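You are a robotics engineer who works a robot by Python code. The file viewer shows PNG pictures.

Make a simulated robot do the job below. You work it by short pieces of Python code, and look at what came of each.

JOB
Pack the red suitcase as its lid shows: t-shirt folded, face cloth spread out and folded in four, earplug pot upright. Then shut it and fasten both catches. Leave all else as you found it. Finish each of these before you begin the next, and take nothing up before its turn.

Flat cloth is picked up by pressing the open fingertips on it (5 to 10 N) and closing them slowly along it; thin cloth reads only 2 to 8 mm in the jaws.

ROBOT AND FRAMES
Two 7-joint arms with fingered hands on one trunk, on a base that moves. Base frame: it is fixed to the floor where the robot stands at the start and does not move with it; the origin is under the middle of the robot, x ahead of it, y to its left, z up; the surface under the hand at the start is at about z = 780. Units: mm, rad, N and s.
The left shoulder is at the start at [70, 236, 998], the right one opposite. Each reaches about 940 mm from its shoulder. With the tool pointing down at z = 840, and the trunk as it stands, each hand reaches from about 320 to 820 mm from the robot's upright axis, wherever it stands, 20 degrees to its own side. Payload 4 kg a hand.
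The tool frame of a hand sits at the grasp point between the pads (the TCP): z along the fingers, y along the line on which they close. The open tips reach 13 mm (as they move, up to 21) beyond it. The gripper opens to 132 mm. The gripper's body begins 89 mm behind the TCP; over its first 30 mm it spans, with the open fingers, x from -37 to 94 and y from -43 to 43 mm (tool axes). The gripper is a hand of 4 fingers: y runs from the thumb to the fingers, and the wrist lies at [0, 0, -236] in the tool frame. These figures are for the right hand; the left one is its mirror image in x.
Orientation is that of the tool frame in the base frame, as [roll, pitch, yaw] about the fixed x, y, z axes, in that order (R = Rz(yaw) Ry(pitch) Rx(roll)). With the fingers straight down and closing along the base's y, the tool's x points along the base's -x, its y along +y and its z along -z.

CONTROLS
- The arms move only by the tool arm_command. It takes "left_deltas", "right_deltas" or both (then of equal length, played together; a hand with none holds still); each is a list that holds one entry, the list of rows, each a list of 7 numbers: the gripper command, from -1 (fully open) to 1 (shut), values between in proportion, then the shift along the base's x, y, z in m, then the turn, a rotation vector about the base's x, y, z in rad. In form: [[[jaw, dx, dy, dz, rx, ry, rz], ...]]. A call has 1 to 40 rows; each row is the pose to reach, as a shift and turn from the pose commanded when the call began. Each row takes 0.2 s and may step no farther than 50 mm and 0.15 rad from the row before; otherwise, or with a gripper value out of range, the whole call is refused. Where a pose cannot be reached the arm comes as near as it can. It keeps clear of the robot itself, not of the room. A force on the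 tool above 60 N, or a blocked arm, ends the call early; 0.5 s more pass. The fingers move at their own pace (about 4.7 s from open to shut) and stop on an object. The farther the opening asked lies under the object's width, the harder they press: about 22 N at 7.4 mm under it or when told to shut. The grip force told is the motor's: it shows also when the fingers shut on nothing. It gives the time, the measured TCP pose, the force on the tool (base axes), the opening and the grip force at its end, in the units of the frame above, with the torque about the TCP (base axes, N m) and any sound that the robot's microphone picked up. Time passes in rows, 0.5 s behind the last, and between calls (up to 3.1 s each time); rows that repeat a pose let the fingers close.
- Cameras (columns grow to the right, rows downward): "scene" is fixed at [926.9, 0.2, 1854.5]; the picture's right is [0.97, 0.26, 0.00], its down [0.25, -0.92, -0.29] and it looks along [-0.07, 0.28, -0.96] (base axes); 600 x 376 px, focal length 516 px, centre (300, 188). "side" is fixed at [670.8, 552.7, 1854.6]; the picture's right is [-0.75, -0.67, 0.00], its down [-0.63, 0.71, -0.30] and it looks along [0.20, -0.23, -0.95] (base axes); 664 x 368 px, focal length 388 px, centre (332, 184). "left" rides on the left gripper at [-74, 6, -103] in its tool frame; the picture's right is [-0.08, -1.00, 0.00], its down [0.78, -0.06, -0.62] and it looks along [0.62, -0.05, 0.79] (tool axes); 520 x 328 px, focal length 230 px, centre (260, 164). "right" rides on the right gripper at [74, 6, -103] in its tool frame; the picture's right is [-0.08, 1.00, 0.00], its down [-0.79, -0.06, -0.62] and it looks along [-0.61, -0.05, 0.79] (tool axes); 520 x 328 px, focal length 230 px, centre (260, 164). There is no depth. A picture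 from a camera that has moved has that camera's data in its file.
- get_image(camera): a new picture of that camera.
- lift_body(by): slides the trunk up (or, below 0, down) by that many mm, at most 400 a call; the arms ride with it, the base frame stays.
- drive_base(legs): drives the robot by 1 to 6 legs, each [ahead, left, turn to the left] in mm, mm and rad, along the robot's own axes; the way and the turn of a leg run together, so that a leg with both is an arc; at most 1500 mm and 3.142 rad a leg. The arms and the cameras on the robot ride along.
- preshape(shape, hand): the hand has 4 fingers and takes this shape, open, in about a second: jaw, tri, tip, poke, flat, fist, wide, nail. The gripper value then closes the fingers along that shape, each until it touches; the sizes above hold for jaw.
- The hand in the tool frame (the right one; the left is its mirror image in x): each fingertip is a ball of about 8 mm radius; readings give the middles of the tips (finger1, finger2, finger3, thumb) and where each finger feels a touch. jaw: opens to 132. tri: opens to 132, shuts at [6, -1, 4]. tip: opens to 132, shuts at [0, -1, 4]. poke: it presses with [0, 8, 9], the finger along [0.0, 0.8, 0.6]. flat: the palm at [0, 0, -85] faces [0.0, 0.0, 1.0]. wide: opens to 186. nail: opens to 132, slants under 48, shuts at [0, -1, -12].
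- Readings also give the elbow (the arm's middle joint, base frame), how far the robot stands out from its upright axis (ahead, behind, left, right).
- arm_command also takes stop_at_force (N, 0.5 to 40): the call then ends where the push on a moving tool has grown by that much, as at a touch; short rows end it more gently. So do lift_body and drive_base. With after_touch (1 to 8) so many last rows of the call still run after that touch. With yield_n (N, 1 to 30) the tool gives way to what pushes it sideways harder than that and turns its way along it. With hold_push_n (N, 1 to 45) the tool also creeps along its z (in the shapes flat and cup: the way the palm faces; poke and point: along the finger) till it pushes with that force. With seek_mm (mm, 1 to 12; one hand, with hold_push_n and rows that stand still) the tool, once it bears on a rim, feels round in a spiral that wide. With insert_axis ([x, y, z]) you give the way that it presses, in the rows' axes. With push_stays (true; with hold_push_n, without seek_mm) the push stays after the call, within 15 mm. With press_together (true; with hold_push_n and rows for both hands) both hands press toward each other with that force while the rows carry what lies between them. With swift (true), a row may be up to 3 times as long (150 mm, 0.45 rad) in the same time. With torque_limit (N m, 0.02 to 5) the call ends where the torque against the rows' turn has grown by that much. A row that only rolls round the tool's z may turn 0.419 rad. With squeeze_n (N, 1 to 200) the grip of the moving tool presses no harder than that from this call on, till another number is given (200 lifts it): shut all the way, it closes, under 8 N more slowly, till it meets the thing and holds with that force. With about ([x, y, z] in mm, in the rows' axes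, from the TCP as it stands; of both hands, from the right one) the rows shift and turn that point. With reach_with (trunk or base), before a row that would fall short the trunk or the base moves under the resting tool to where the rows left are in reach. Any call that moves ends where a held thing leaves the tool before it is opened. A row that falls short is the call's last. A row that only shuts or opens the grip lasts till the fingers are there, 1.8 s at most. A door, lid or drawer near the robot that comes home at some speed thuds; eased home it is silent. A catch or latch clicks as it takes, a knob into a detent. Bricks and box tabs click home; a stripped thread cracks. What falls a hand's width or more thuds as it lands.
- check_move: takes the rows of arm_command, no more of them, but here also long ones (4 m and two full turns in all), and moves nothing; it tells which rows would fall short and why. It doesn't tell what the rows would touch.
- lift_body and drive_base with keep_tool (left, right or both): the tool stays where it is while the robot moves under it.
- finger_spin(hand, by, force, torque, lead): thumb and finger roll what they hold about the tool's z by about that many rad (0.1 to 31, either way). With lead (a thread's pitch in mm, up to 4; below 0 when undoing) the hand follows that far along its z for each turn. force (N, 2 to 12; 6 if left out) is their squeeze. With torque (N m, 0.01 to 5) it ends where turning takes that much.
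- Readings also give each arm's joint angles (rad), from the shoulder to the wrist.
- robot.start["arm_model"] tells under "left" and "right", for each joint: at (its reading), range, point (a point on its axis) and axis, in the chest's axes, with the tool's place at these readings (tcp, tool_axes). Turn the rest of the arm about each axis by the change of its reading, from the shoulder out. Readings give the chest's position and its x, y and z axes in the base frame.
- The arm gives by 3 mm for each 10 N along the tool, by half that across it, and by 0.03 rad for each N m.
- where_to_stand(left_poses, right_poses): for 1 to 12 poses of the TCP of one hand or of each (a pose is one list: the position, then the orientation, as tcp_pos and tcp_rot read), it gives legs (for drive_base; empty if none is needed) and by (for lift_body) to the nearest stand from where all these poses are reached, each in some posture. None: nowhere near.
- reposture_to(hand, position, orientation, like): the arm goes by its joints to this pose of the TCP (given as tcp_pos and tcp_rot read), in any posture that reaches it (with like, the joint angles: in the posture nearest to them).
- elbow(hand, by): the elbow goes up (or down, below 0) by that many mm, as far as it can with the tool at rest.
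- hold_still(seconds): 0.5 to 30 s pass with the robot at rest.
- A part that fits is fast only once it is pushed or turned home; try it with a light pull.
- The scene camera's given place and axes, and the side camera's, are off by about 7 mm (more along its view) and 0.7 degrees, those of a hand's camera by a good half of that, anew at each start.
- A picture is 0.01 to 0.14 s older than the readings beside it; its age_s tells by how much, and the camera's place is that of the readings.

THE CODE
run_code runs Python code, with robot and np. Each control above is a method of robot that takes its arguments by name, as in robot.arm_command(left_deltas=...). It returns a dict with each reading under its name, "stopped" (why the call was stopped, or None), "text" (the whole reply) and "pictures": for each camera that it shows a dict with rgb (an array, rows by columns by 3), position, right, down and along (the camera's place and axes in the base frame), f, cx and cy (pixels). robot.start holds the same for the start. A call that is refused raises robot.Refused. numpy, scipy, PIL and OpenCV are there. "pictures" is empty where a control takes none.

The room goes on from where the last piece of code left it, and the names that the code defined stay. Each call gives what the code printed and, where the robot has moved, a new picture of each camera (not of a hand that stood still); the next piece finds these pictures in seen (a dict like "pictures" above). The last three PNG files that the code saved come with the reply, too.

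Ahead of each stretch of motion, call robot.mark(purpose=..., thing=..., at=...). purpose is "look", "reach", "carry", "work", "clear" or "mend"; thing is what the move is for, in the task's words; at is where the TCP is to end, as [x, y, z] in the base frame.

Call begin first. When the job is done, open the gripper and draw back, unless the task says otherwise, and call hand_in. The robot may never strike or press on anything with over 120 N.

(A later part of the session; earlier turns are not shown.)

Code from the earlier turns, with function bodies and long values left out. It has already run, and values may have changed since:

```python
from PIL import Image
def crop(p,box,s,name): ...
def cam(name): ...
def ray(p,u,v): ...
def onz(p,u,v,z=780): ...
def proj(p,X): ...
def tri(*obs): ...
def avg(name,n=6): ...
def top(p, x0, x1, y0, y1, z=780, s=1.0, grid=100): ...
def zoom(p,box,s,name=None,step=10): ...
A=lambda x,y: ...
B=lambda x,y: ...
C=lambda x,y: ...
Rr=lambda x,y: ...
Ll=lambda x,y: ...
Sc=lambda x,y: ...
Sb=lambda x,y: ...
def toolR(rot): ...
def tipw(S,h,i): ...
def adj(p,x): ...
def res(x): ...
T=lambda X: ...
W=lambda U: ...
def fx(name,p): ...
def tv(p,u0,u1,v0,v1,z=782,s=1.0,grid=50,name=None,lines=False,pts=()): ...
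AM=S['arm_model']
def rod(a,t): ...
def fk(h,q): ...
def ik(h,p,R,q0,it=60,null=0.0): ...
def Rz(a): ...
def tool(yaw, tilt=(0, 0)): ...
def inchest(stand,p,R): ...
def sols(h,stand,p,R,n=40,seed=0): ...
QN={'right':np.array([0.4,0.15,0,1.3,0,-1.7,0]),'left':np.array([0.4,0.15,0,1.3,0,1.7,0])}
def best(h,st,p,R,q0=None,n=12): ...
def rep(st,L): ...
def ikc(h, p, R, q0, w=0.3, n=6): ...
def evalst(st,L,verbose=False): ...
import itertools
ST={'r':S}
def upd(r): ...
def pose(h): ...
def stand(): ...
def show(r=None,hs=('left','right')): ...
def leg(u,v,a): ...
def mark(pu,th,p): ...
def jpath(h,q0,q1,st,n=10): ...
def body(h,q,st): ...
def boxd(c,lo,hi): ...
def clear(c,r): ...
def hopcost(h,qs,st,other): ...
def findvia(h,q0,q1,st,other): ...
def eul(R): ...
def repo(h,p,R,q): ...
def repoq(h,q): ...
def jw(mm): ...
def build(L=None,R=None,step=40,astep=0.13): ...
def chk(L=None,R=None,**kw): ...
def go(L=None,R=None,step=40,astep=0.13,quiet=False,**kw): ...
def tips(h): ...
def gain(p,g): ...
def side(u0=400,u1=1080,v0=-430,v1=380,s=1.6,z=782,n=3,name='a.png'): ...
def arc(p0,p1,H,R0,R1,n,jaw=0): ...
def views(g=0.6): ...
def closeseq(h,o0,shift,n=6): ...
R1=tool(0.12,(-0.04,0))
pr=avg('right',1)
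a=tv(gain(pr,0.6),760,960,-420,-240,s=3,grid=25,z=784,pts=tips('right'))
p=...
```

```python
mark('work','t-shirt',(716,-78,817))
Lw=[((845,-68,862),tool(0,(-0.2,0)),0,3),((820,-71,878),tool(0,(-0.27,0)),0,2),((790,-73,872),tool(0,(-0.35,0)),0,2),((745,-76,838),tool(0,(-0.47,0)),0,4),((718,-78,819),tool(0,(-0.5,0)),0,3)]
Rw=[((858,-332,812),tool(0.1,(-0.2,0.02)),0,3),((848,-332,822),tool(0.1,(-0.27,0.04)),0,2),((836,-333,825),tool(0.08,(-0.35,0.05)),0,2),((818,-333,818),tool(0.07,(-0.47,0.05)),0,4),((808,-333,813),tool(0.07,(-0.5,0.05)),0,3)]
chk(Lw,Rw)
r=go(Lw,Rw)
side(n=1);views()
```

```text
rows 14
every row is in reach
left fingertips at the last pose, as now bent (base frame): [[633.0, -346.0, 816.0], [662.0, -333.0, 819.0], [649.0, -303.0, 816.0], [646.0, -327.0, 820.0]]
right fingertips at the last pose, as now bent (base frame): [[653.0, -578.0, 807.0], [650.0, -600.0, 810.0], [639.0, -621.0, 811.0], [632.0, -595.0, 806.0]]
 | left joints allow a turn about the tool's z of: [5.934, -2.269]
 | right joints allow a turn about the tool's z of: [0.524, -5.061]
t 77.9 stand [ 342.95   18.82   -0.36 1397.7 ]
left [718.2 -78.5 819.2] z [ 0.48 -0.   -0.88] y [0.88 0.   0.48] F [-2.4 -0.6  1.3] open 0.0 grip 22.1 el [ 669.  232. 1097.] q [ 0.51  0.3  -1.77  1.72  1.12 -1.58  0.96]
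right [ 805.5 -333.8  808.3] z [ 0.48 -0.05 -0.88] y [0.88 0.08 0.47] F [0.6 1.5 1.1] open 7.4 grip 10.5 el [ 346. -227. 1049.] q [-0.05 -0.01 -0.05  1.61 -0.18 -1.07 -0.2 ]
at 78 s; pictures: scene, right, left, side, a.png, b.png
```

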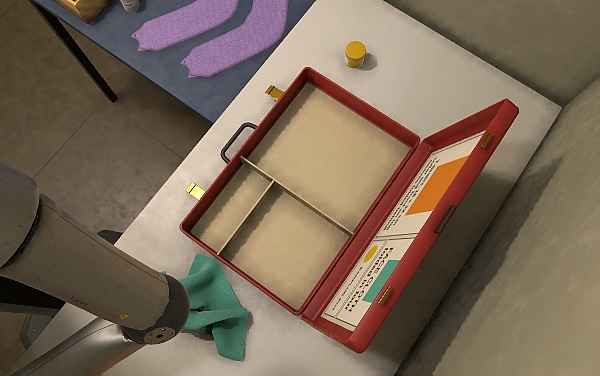

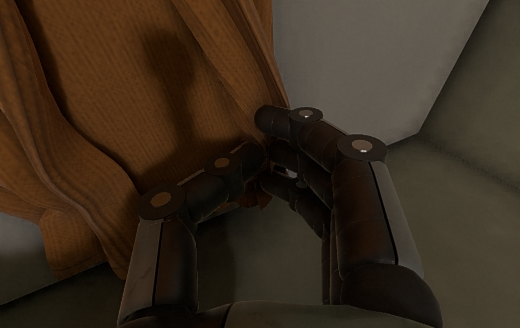

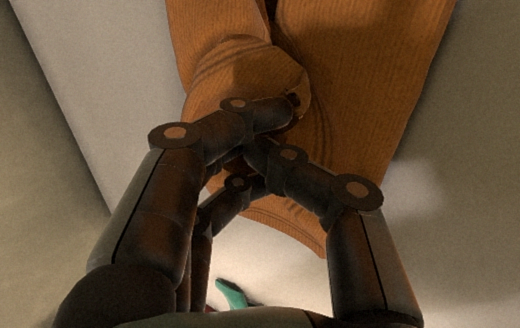

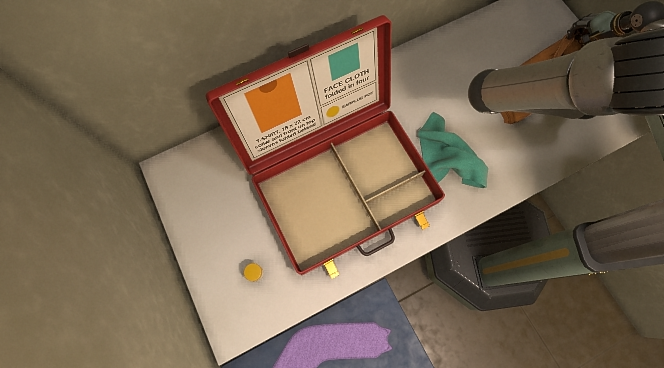

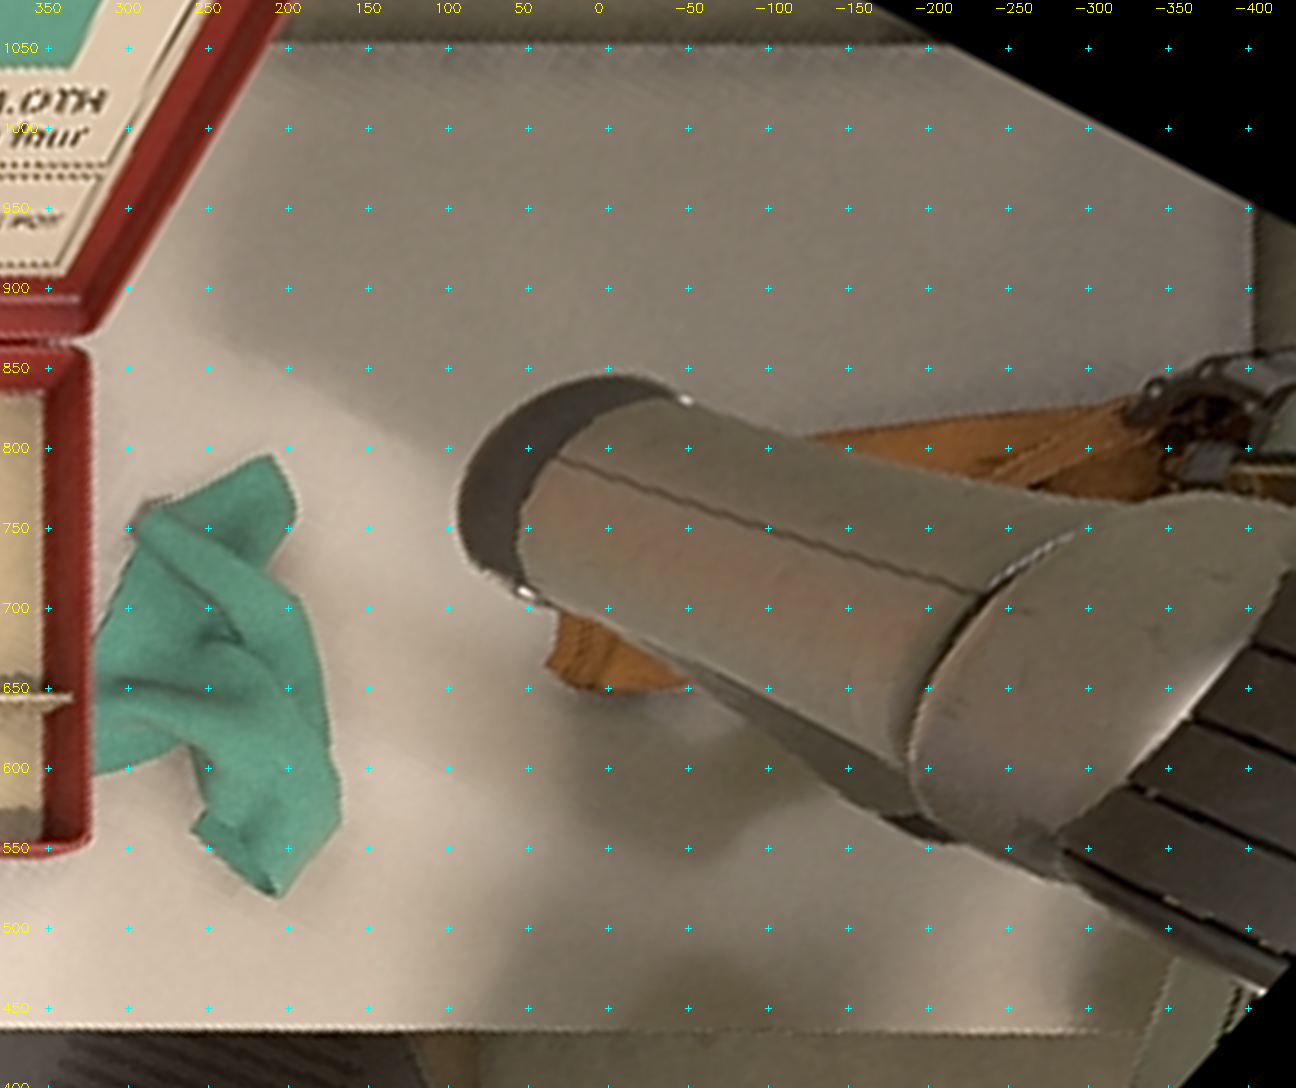

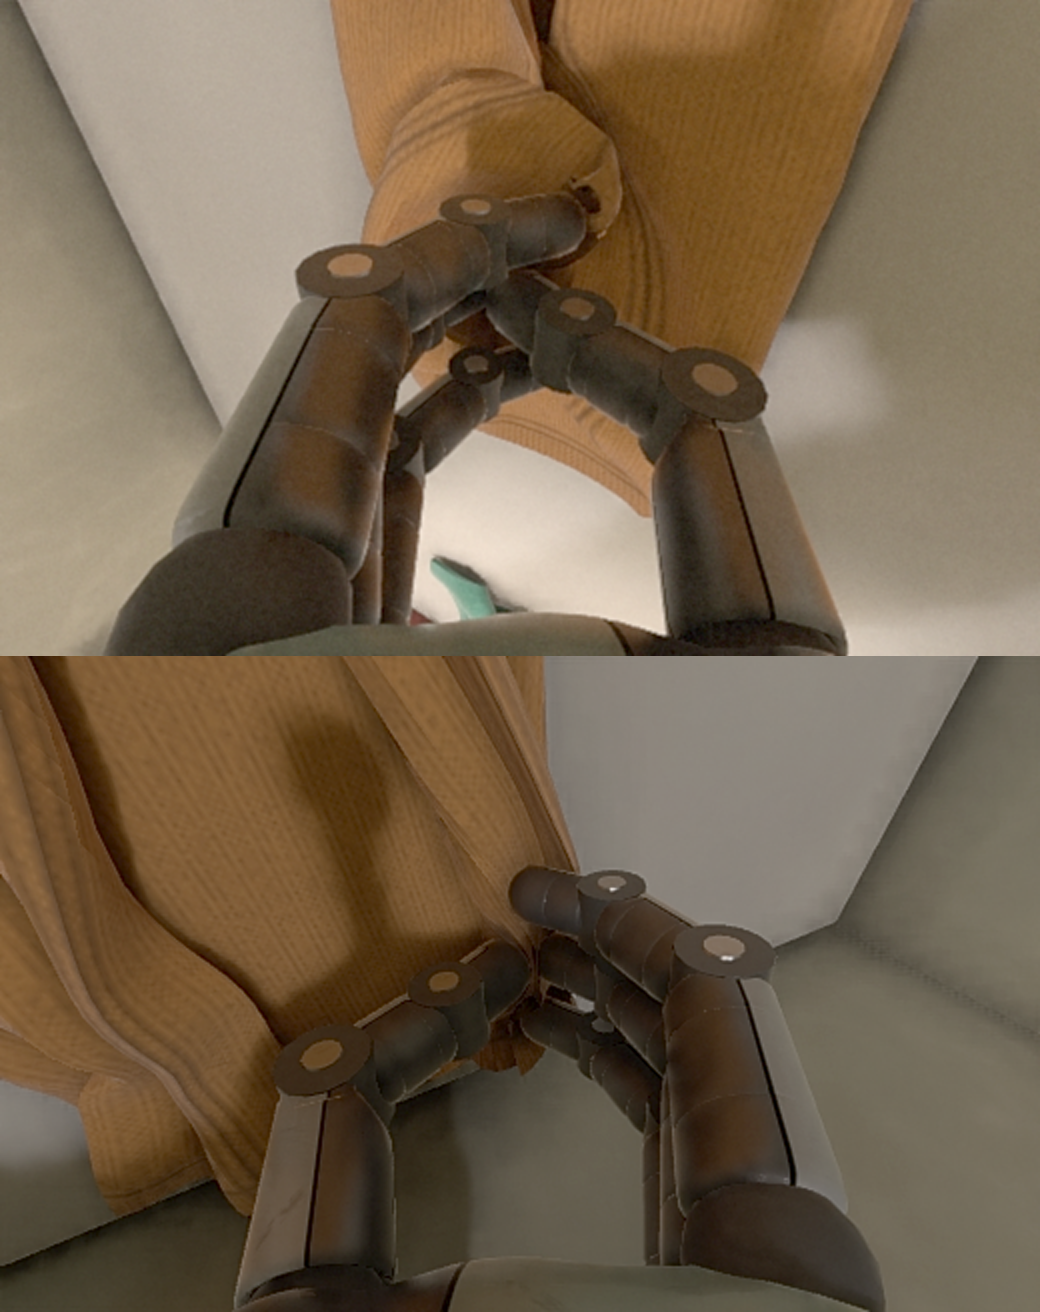

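```python
def both(boxL,boxR,s=3,zl=784,zr=786,n=1,name='a.png'):
    a=tv(gain(avg('left',n),0.6),*boxL,s=s,grid=25,z=zl,pts=tips('left'));b=tv(gain(avg('right',n),0.6),*boxR,s=s,grid=25,z=zr,pts=tips('right'))
    Image.fromarray(np.hstack([a,b])).save(name)
both((600,880,-190,80),(600,880,-430,-240))
```

```text
at 78 s; pictures: a.png
```

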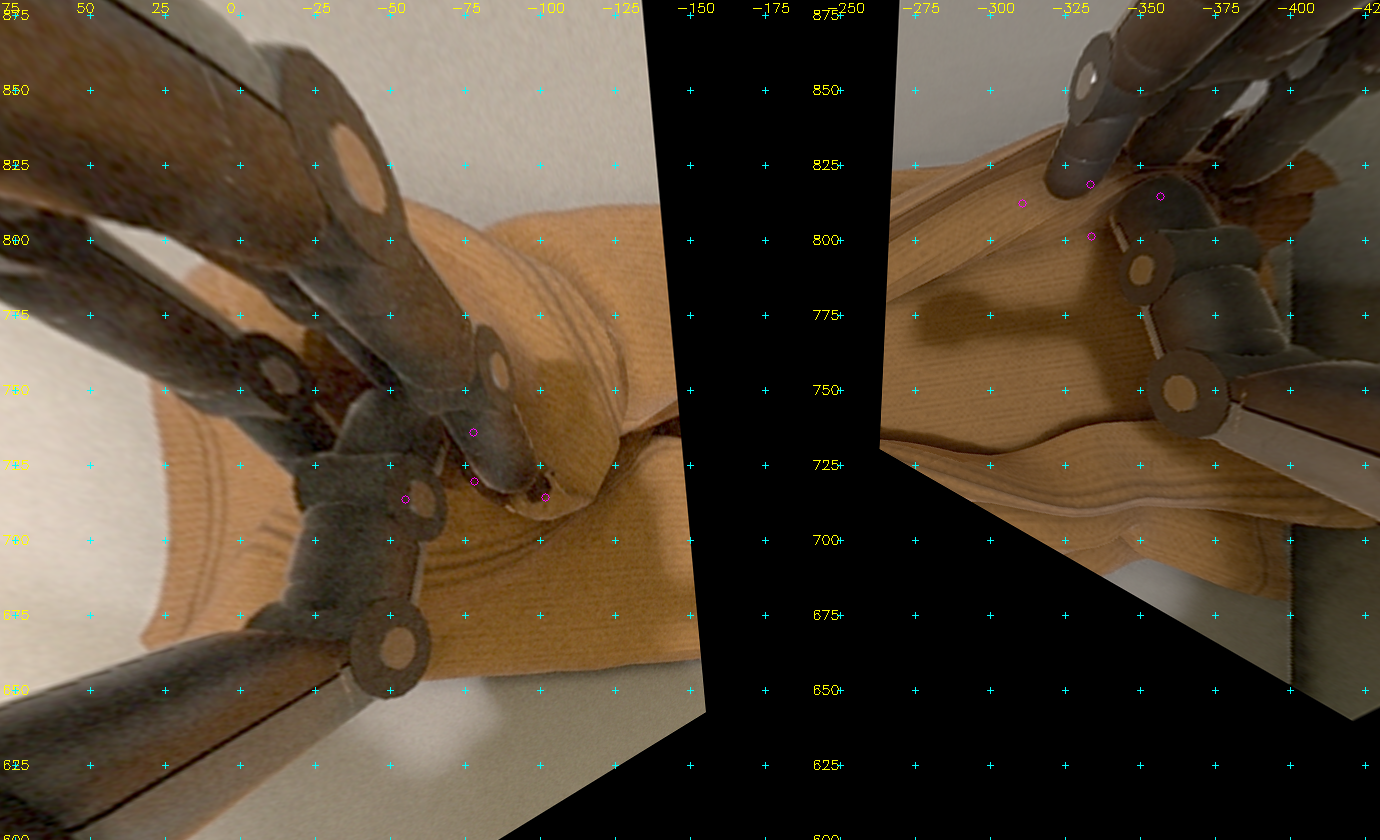

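```python
mark('work','t-shirt',(764,-76,820))
Lw=[((750,-77,845),tool(0,(-0.4,0)),0,3),((778,-76,848),tool(0,(-0.35,0)),0,2),((778,-76,832),tool(0,(-0.35,0)),0,2),((764,-76,820),tool(0,(-0.4,0)),0,2)]
Rw=[((828,-332,817),tool(0.1,(-0.5,0.05)),0,3),((850,-331,814),tool(0.12,(-0.5,0.05)),0,2),((852,-331,808),tool(0.12,(-0.5,0.05)),0,2),((843,-331,806),tool(0.12,(-0.55,0.05)),0,2)]
r=go(Lw,Rw)
both((600,900,-190,80),(600,900,-430,-240),name='c.png');side(n=1);views()
```

```text
| left joints allow a turn about the tool's z of: [6.283, -2.094]
 | right joints allow a turn about the tool's z of: [0.349, -5.061]
t 80.4 stand [ 342.95   18.82   -0.36 1397.7 ]
left [764.8 -75.4 819. ] z [ 0.39  0.   -0.92] y [ 0.92 -0.    0.39] F [-2.5 -0.3  1.3] open 0.0 grip 22.4 el [ 606.  249. 1069.] q [ 0.26  0.28 -1.27  1.69  0.99 -1.48  0.63]
right [ 842.5 -331.2  806.3] z [ 0.52 -0.04 -0.85] y [0.85 0.13 0.52] F [0.5 1.5 0.8] open 7.4 grip 9.7 el [ 371. -235. 1051.] q [ 0.03 -0.   -0.07  1.51 -0.18 -0.98 -0.21]
at 80 s; pictures: scene, right, left, side, c.png, a.png, b.png
```

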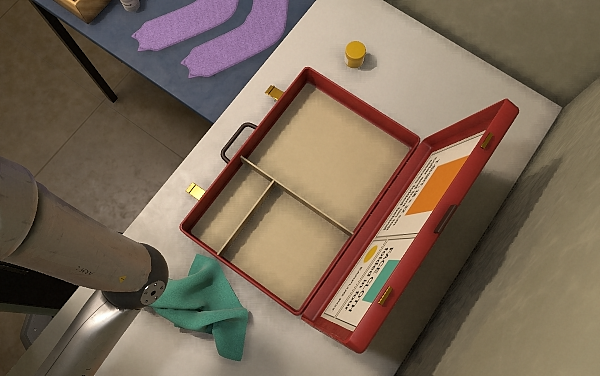

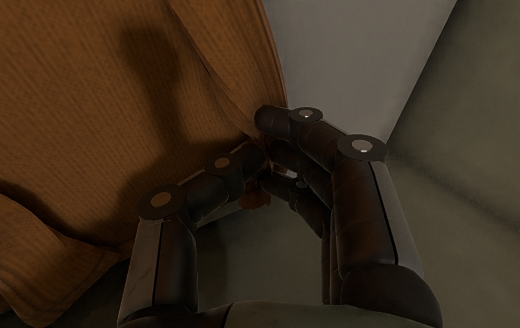

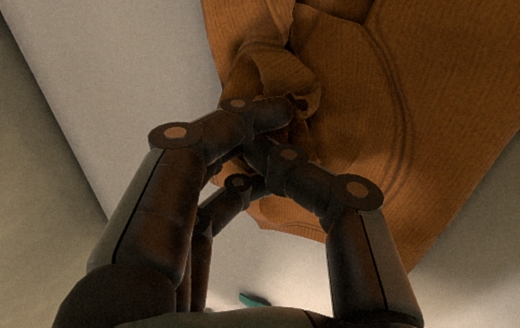

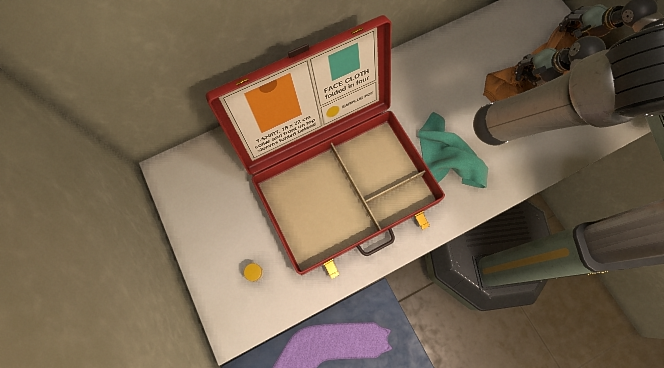

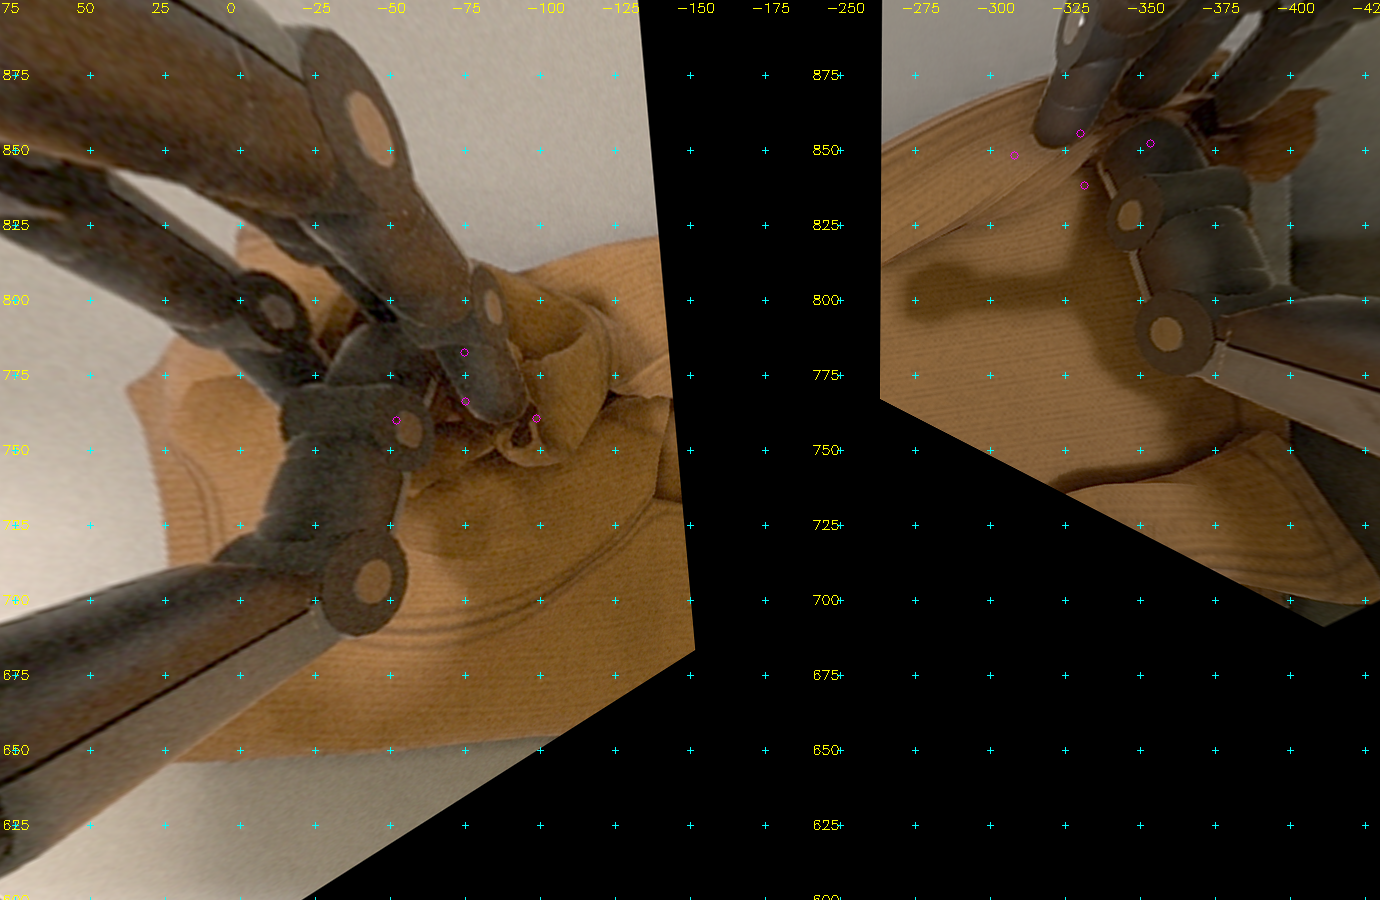

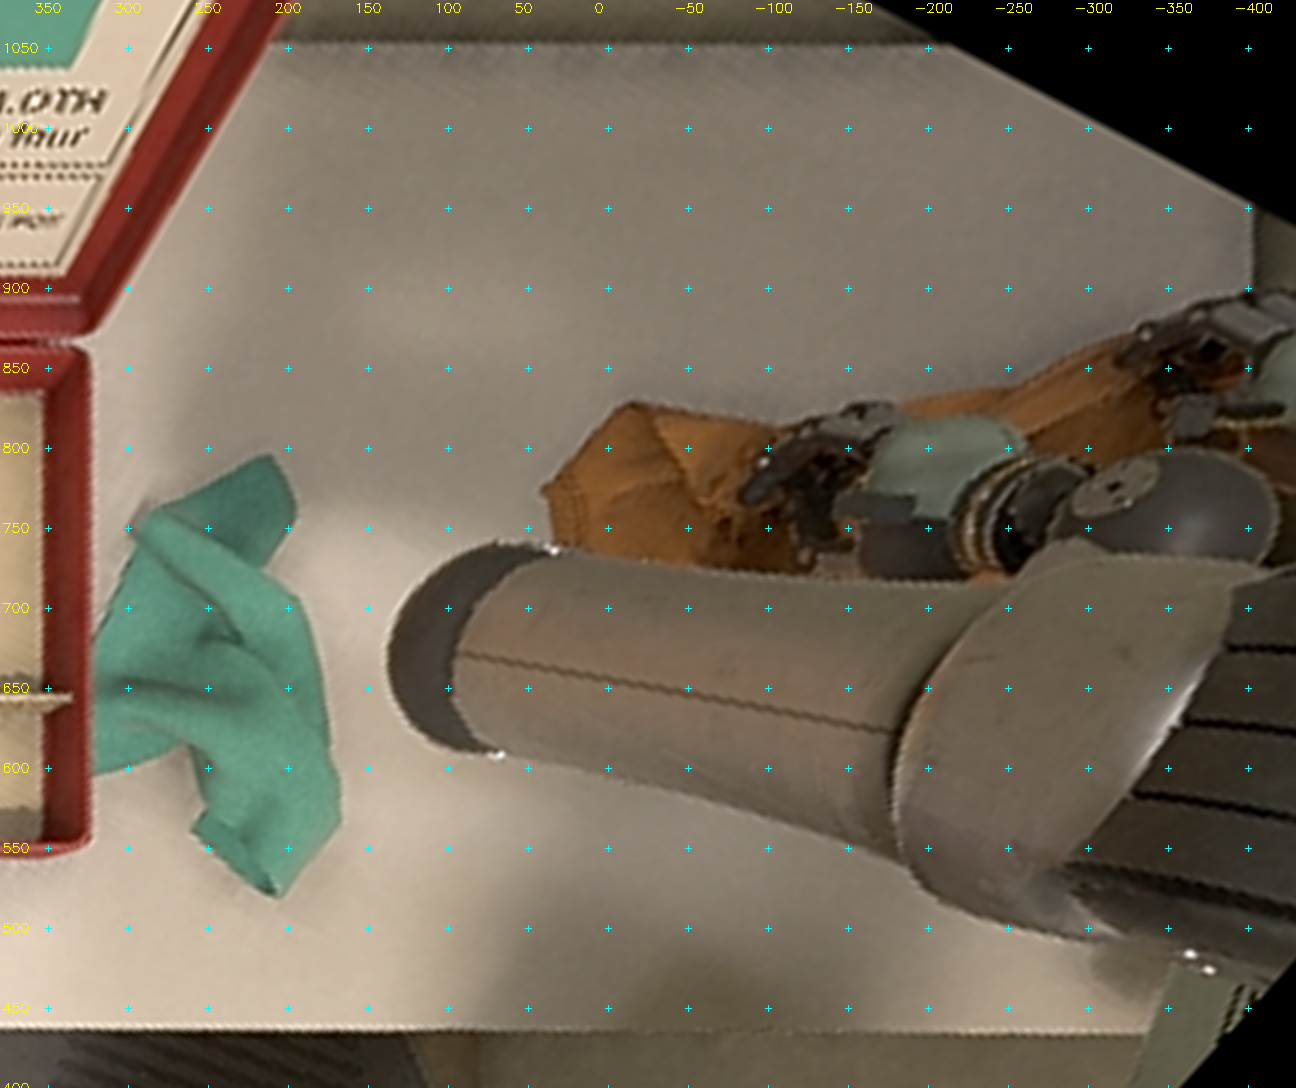

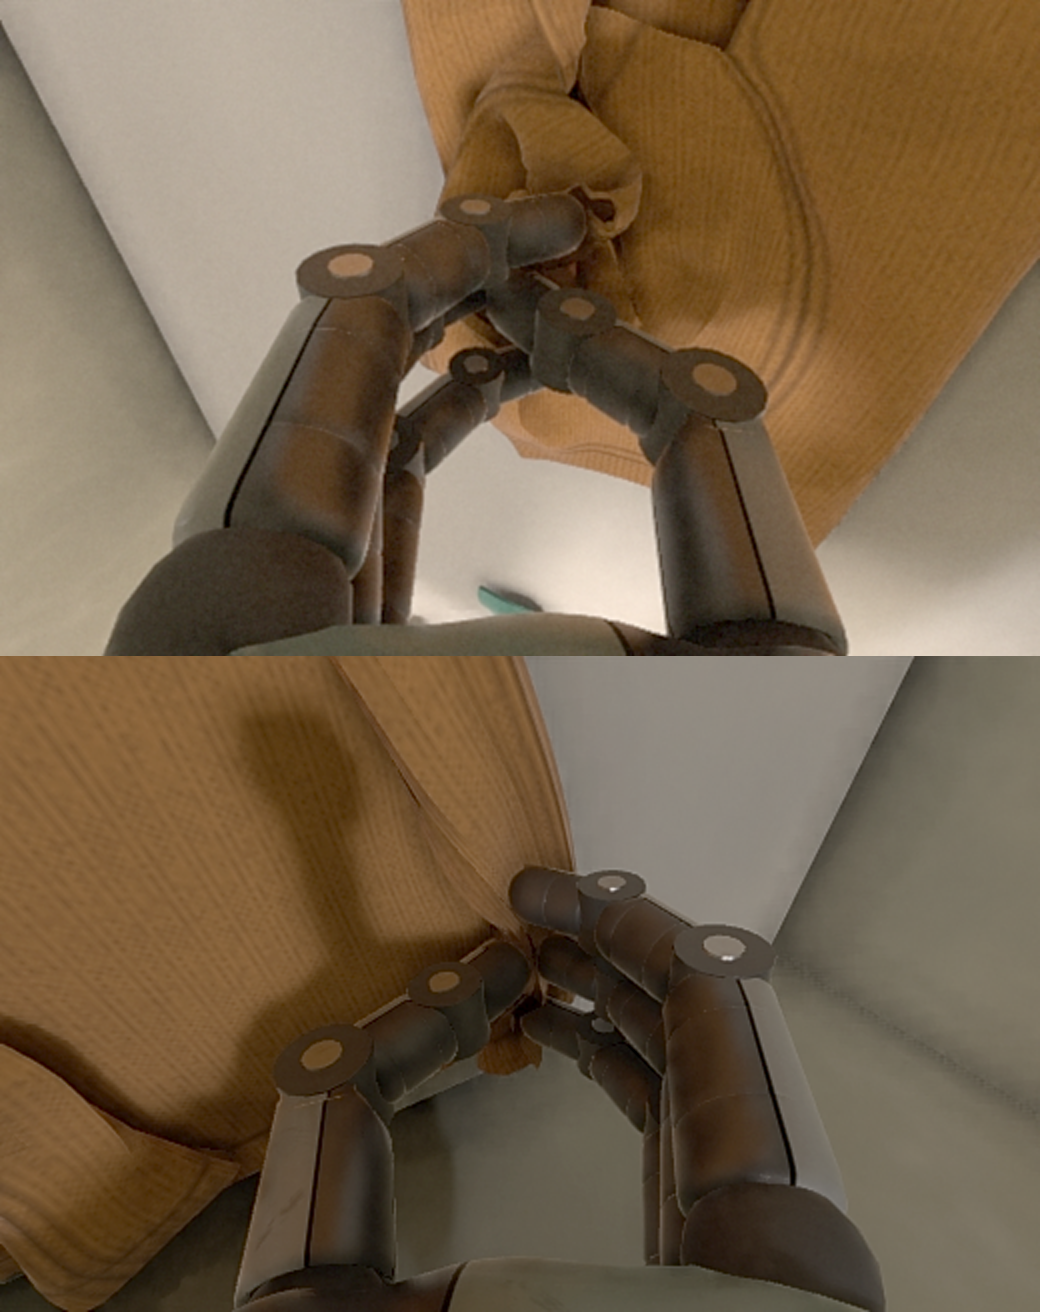

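```python
mark('clear','t-shirt',(720,-60,880))
Lw=[((756,-76,822),tool(0,(-0.3,0)),12,2),((744,-77,820),tool(0,(-0.1,0)),30,3),((700,-79,818),tool(0,(0.1,0)),34,5),((682,-75,838),tool(0,(0.1,0)),34,2),((690,-50,885),tool(0,(0,0)),34,2)]
Rw=[((836,-331,807),tool(0.12,(-0.4,0.03)),14,2),((826,-332,805),tool(0.12,(-0.1,0)),30,3),((775,-334,807),tool(0.1,(0.15,0)),34,5),((758,-330,832),tool(0.1,(0.15,0)),34,2),((750,-300,885),tool(0.1,(0,0)),34,2)]
r=go(Lw,Rw)
both((600,900,-190,80),(600,900,-430,-200),name='c.png');side(n=1);views()
```

```text
| left joints allow a turn about the tool's z of: [4.189, -2.618]
 | right joints allow a turn about the tool's z of: [4.014, -1.222]
t 83.9 stand [ 342.95   18.82   -0.36 1397.2 ]
left [689.7 -50.4 885.5] z [-0. -0. -1.] y [ 1.  0. -0.] F [-1.5  0.4  1.2] open 34.4 grip 0.0 el [ 570.  265. 1061.] q [ 0.11  0.28 -0.99  1.99  0.82 -1.91  0.55]
right [ 750.9 -300.1  885.1] z [-0. -0. -1.] y [ 1.   0.1 -0. ] F [0.9 1.8 1.7] open 33.2 grip 0.1 el [ 403. -227. 1056.] q [ 0.11 -0.06 -0.11  1.73 -0.18 -1.84 -0.16]
at 84 s; pictures: scene, right, left, side, c.png, a.png, b.png
```

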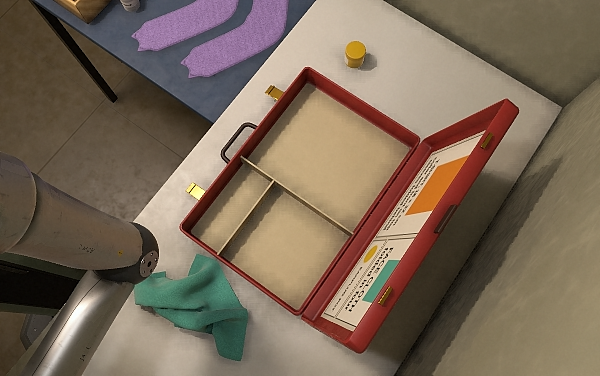

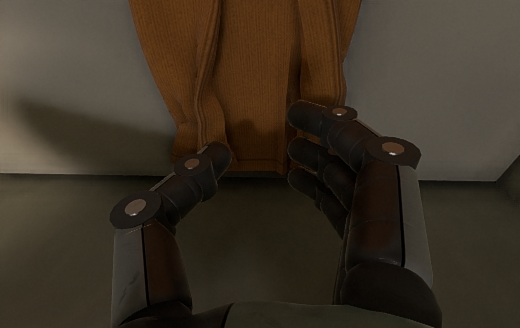

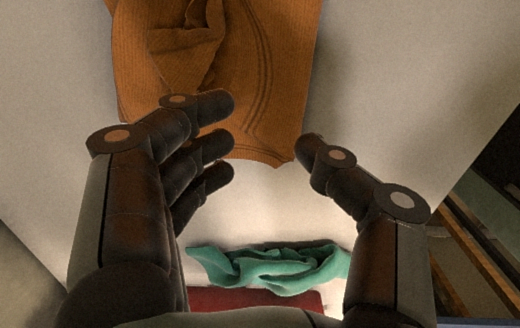

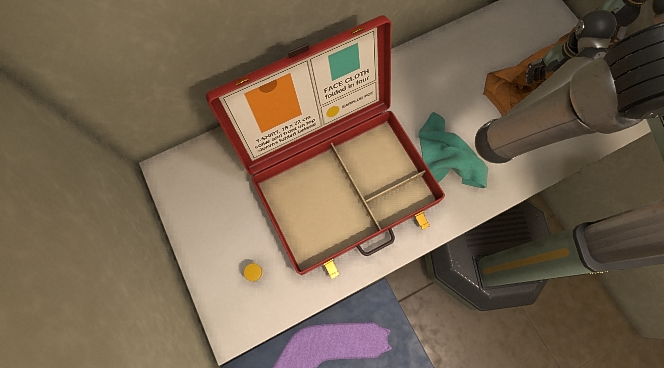

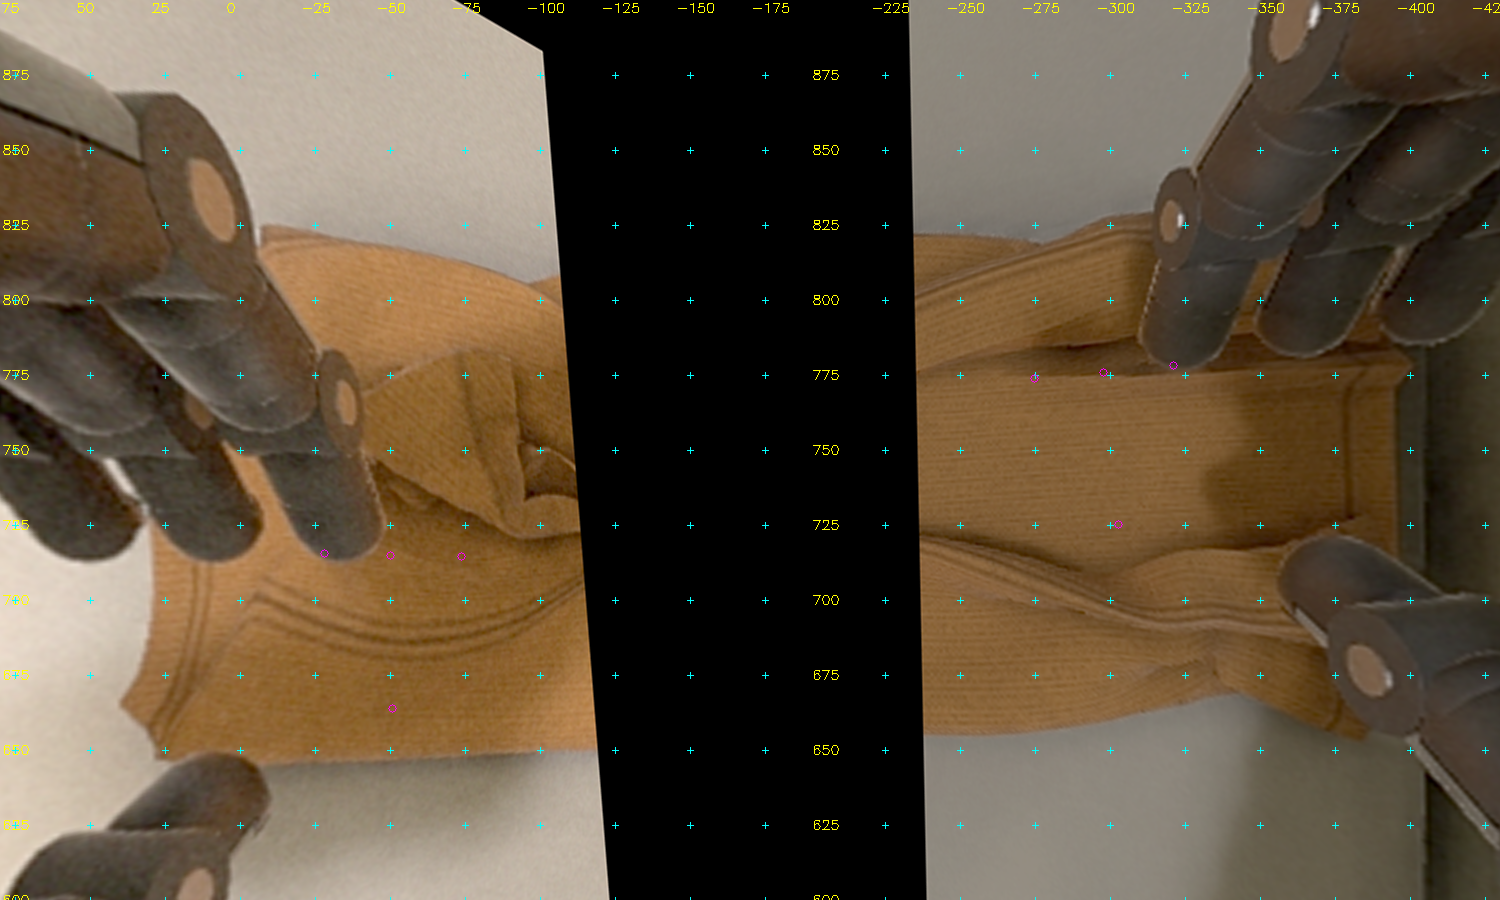

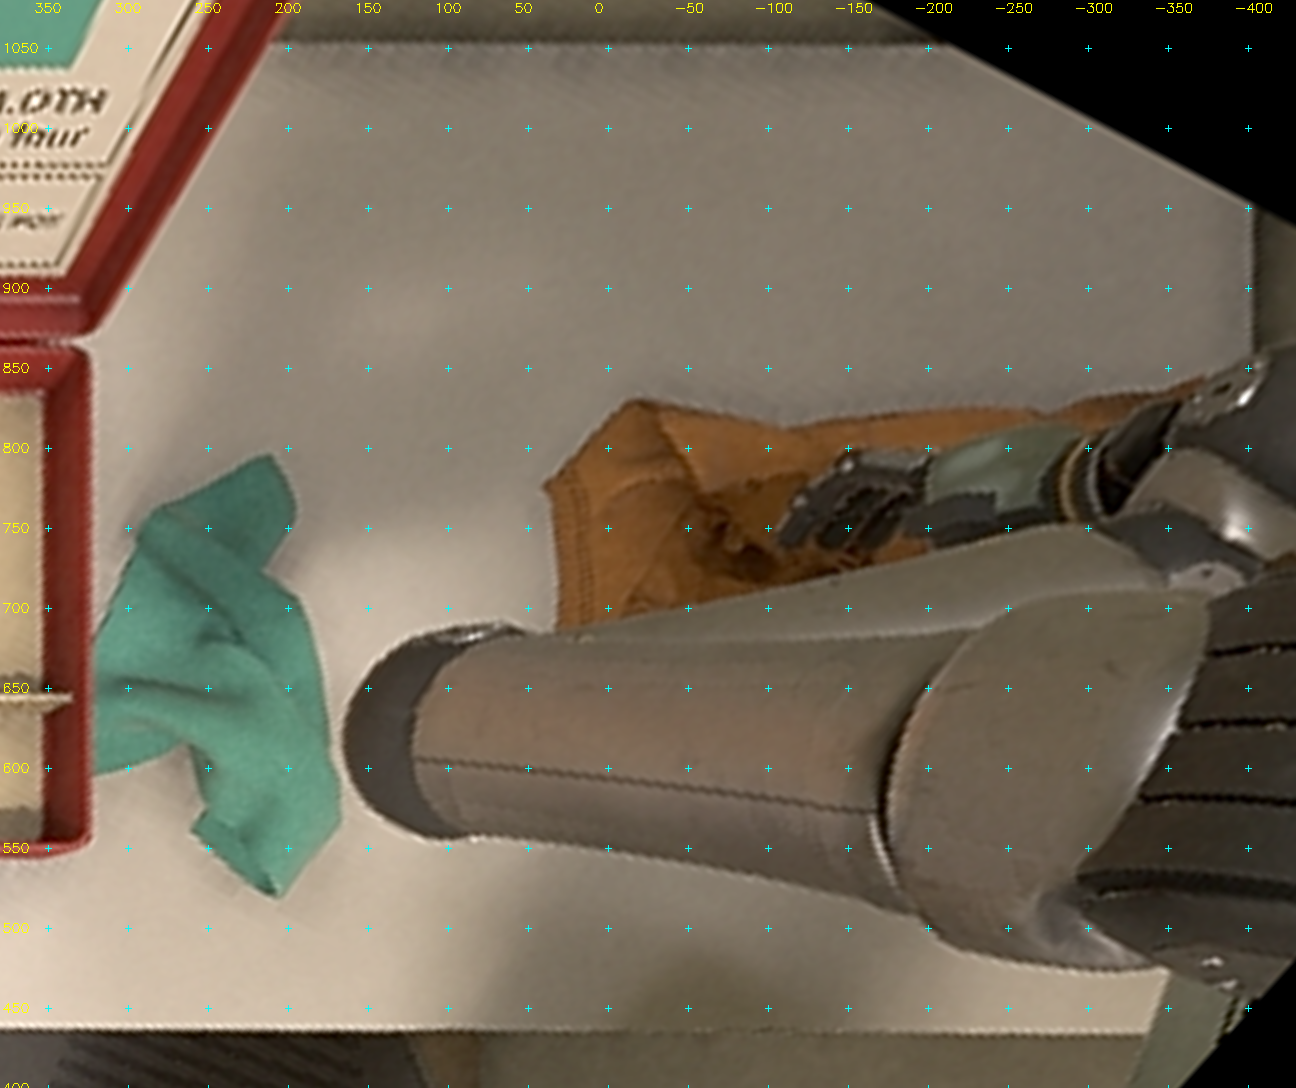

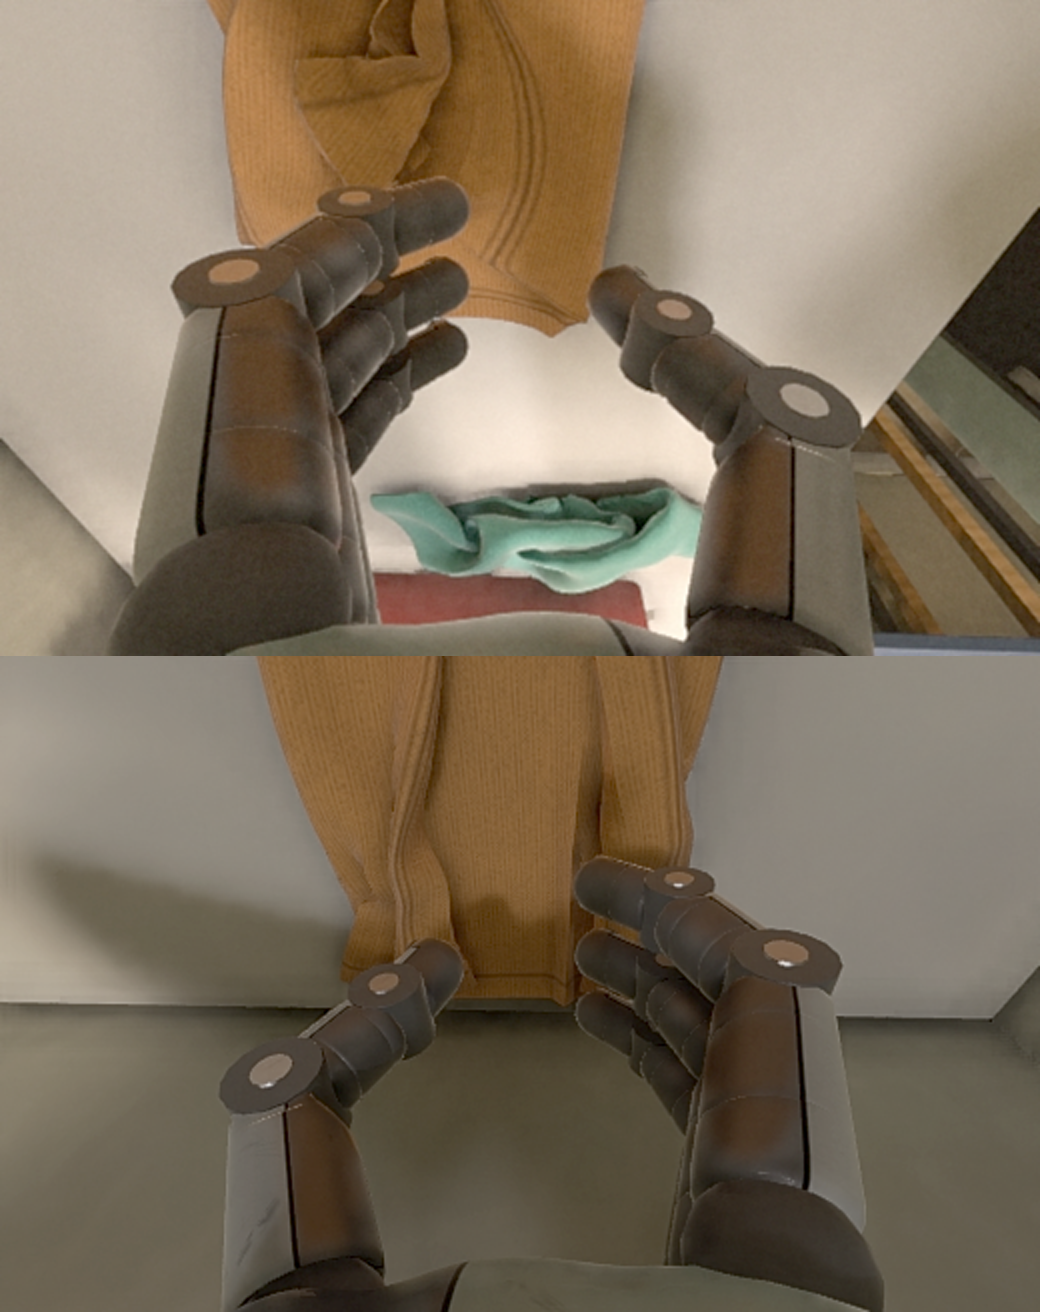

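```python
def caps(h,q,st):
    x,R,pts,_=fk(h,q);Q=Rz(st[2]);o=np.array([st[0],st[1],st[3]])
    x=Q@x+o;R=Q@R;p=pts@Q.T+o;sx=1 if h=='right' else -1
    S_=[(x+R@[0,0,-30],40),(x+R@[0,0,-110],48),(x+R@[0,0,-170],42),(x+R@[sx*78,0,-105],22),(p[5],52),(p[4],52)]
    S_+=[(p[4]+(p[3]-p[4])*s,46) for s in(.2,.4,.6,.8)]+[(p[3],60),((p[3]*2+p[1])/3,58),((p[3]+2*p[1])/3,60)]
    return np.array([s[0] for s in S_]),np.array([s[1] for s in S_])
def evalpairs(st,PP,verbose=False,q0=None):
    qs=dict(q0 or QN);bad=0;mgw=9;cl=999;wall=999
    for pr in PP:
        cs={}
        for h,w in zip(('left','right'),pr):
            if w is None:continue
            pc,Rc=inchest(st,w[0],w[1]);q,ok=ikc(h,pc,Rc,qs[h],n=3);lo,hi=AM[h]['rg'].T
            if ok:qs[h]=q
            else:bad+=1
            mg=np.minimum(q-lo,hi-q);mg[3]=min(mg[3],q[3]-0.25);mgw=min(mgw,mg.min())
            cs[h]=caps(h,q,st);c,r_=cs[h]
            wl=min((c[:,1]+405-r_).min(),(boxd(c[3:],(838,350,780),(965,800,1150))-r_[3:]).min());wall=min(wall,wl)
            if verbose:print('  ',h,np.round(w[0]),ok,q,'el',c[10].round(),'wall',round(wl))
        if len(cs)==2:
            d=(np.linalg.norm(cs['left'][0][:,None]-cs['right'][0][None],axis=-1)-cs['left'][1][:,None]-cs['right'][1][None]).min();cl=min(cl,d)
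            if verbose:print('   gap',round(d))
    return bad,round(float(mgw),2),round(float(cl)),round(float(wall))
H=np.pi/2
PP=[(((806,-15,795),tool(H)),((668,17,795),tool(H))),
 (((806,150,915),tool(H,(0.1,0.35))),((668,182,915),tool(H,(-0.15,0.35)))),
 (((806,0,970),tool(H,(0.05,0.15))),((668,0,1000),tool(H,(-0.2,0.15)))),
 (((806,-175,820),tool(H,(0.0,-0.25))),((668,-207,820),tool(H,(-0.1,-0.25)))),
 (((806,-235,815),tool(H,(0.0,0))),((668,-267,815),tool(H,(-0.0,0))))]
o=[]
for st in itertools.product((290,340),(40,100,160,220),(-0.4,-0.65,-0.9),(1330,1400,1450)):
    e=evalpairs(st,PP)
    if e[0]<=1:o.append((e,st))
o.sort(key=lambda a:a[0][0]*5-a[0][1]-min(a[0][2],40)/100)
for a in o[:14]:print(a)
```

```text
((0, 0.0, -61, 67), (340, 220, -0.9, 1400))
((1, 0.0, -54, 40), (340, 40, -0.65, 1450))
((1, 0.0, -55, 42), (290, 40, -0.65, 1450))
((1, 0.0, -56, 45), (340, 100, -0.65, 1450))
((1, 0.0, -56, 53), (340, 100, -0.9, 1450))
((1, 0.0, -57, 39), (340, 40, -0.4, 1450))
((1, 0.0, -57, 63), (340, 160, -0.9, 1450))
((1, 0.0, -64, 48), (290, 100, -0.65, 1450))
((1, 0.0, -65, 67), (290, 160, -0.9, 1450))
((1, 0.0, -73, 46), (340, 40, -0.9, 1450))
at 84 s; pictures: none, as the robot has not moved
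```

```python
print(evalpairs((340,160,-0.9,1400),PP,True))
print(evalpairs((340,220,-0.9,1400),PP,True))
print(evalpairs((343,19,-0.36,1397),PP,True))
```

```text
left [806 -15 795] True [ 0.03  0.03 -0.19  1.56  1.2  -1.62  1.46] el [ 596.  224. 1055.] wall 213
   right [668  17 795] True [ 0.22 -0.23 -0.92  1.21 -0.73 -1.51 -0.8 ] el [ 333.  -47. 1080.] wall 298
   gap -63
   left [806 150 915] True [-0.11 -0.33  0.78  2.2   0.51 -2.01  1.18] el [ 485.  209. 1064.] wall 68
   right [668 182 915] False [ 0.32 -0.4  -1.73  1.38  0.12 -1.86 -0.89] el [ 383.  -11. 1107.] wall 182
   gap -57
   left [806   0 970] False [-0.05 -0.17  0.27  2.17  0.   -2.01  2.19] el [ 533.  211. 1056.] wall 235
   right [ 668    0 1000] True [ 0.12 -0.21 -0.97  1.88 -0.48 -1.98 -1.06] el [ 311.  -25. 1071.] wall 310
   gap 17
   left [ 806 -175  820] True [ 0.56 -0.1  -0.44  0.85  0.87 -1.69  2.  ] el [ 657.   60. 1125.] wall 119
   right [ 668 -207  820] True [ 0.35 -0.27 -0.03  1.09 -0.92 -1.56 -1.41] el [ 360.  -95. 1097.] wall 77
   gap 8
   left [ 806 -235  815] True [ 0.57 -0.27 -0.08  0.83  0.91 -1.35  1.78] el [ 622.   32. 1137.] wall 118
   right [ 668 -267  815] True [ 0.5  -0.11 -0.39  0.99 -0.88 -1.45 -1.2 ] el [ 355. -158. 1113.] wall 57
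   gap -23
(2, 0.0, -63, 57)
   left [806 -15 795] True [ 0.17 -0.05 -0.2   1.38  1.22 -1.56  1.46] el [ 603.  227. 1065.] wall 205
   right [668  17 795] True [ 0.25 -0.19 -0.79  1.22 -0.79 -1.51 -0.87] el [ 331.   -6. 1080.] wall 319
   gap -61
   left [806 150 915] True [-0.19 -0.17  0.43  2.15  0.82 -1.97  1.24] el [ 509.  314. 1057.] wall 67
   right [668 182 915] True [ 0.26 -0.34 -1.44  1.44 -0.53 -1.9  -0.52] el [ 362.   42. 1094.] wall 171
   gap -60
   left [806   0 970] True [ 0.06 -0.13  0.14  2.04  0.02 -2.01  2.31] el [ 565.  248. 1058.] wall 209
   right [ 668    0 1000] True [ 0.12 -0.2  -0.81  1.9  -0.49 -1.96 -1.21] el [ 306.   26. 1069.] wall 339
   gap 35
   left [ 806 -175  820] True [ 0.79 -0.23 -0.26  0.43  0.55 -1.47  2.27] el [ 660.   54. 1187.] wall 120
   right [ 668 -207  820] True [ 0.49 -0.21  0.02  0.91 -0.9  -1.5  -1.48] el [ 370.  -85. 1116.] wall 80
   gap 26
   left [ 806 -235  815] True [ 0.81 -0.29 -0.01  0.43  0.55 -1.21  2.17] el [ 652.   46. 1193.] wall 118
   right [ 668 -267  815] True [ 0.62 -0.08 -0.37  0.81 -0.82 -1.36 -1.32] el [ 367. -133. 1138.] wall 67
   gap 6
(0, 0.0, -61, 67)
   left [806 -15 795] True [ 0.11 -0.02 -0.48  1.48  1.13 -1.6   1.28] el [ 542.  170. 1056.] wall 286
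   right [668  17 795] True [ 0.07 -0.1  -0.86  1.46 -0.59 -1.59 -0.48] el [ 386. -188. 1056.] wall 131
   gap -70
   left [806 150 915] False [-0.03 -0.28  0.5   2.03  0.23 -2.01  1.21] el [ 476.  132. 1059.] wall 78
   right [668 182 915] False [ 0.29 -0.4  -1.43  1.31 -0.22 -1.9  -0.31] el [ 467. -105. 1104.] wall 159
   gap -51
   left [806   0 970] False [-0.03 -0.22  0.01  2.06 -0.14 -2.01  2.04] el [ 483.  137. 1058.] wall 248
   right [ 668    0 1000] False [ 0.3   0.1  -1.27  2.04  0.17 -2.01 -0.81] el [ 428. -270. 1067.] wall 75
   gap 10
   left [ 806 -175  820] True [ 0.53 -0.34 -0.76  0.76  0.96 -1.63  1.76] el [ 612.   23. 1134.] wall 119
   right [ 668 -207  820] True [-0.15 -0.38  0.28  1.79 -0.91 -1.65 -1.36] el [ 349. -108. 1070.] wall 74
   gap -7
   left [ 806 -235  815] True [ 0.44 -0.4  -0.51  0.88  0.72 -1.42  1.84] el [ 585.   18. 1126.] wall 118
   right [ 668 -267  815] True [-0.09 -0.09  0.01  1.74 -0.84 -1.69 -1.12] el [ 336. -198. 1050.] wall 52
   gap -21
(4, 0.0, -70, 52)
at 84 s; pictures: none, as the robot has not moved
```

```python
def mkPP(a,b):
  return [(((806,-15,795),tool(H,(a,0))),((668,17,795),tool(H,(b,0)))),
 (((806,150,900),tool(H,(a,0.15))),((668,182,900),tool(H,(b,0.15)))),
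 (((806,0,935),tool(H,(a,0.1))),((668,0,950),tool(H,(b,0.1)))),
 (((806,-175,820),tool(H,(a,-0.25))),((668,-207,820),tool(H,(b,-0.25)))),
 (((806,-235,815),tool(H,(a,0))),((668,-267,815),tool(H,(b,0))))]
o=[]
for a,b in((0.1,-0.55),(0.0,-0.7),(0.2,-0.45)):
  for st in itertools.product((290,343),(19,100,180),(-0.36,-0.6,-0.85),(1397,1450)):
    e=evalpairs(st,mkPP(a,b))
    if e[0]<=1:o.append((e,st,a,b))
o.sort(key=lambda a:a[0][0]*5-a[0][1]-min(a[0][2],40)/100)
for a in o[:14]:print(a)
```

```text
((0, 0.04, 26, 59), (343, 180, -0.85, 1397), 0.0, -0.7)
((0, 0.1, -2, 65), (343, 180, -0.85, 1450), 0.0, -0.7)
((0, 0.03, 3, 60), (290, 180, -0.85, 1397), 0.0, -0.7)
((0, 0.0, -1, 51), (343, 180, -0.85, 1397), 0.1, -0.55)
((0, 0.01, -12, -79), (343, 100, -0.6, 1397), 0.0, -0.7)
((0, 0.0, -20, 54), (290, 180, -0.85, 1397), 0.1, -0.55)
((0, -0.07, -13, 56), (343, 180, -0.85, 1450), 0.1, -0.55)
((0, 0.03, -38, -26), (290, 100, -0.6, 1397), 0.0, -0.7)
((0, 0.0, -41, -53), (343, 100, -0.6, 1450), 0.0, -0.7)
((0, 0.0, -46, 41), (290, 100, -0.6, 1397), 0.1, -0.55)
((0, 0.02, -51, 5), (343, 100, -0.6, 1450), 0.1, -0.55)
((0, 0.02, -53, 19), (343, 100, -0.85, 1397), 0.0, -0.7)
((0, 0.04, -56, 55), (343, 100, -0.85, 1450), 0.0, -0.7)
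((0, 0.0, -63, -90), (290, 19, -0.36, 1397), 0.1, -0.55)
at 84 s; pictures: none, as the robot has not moved
```

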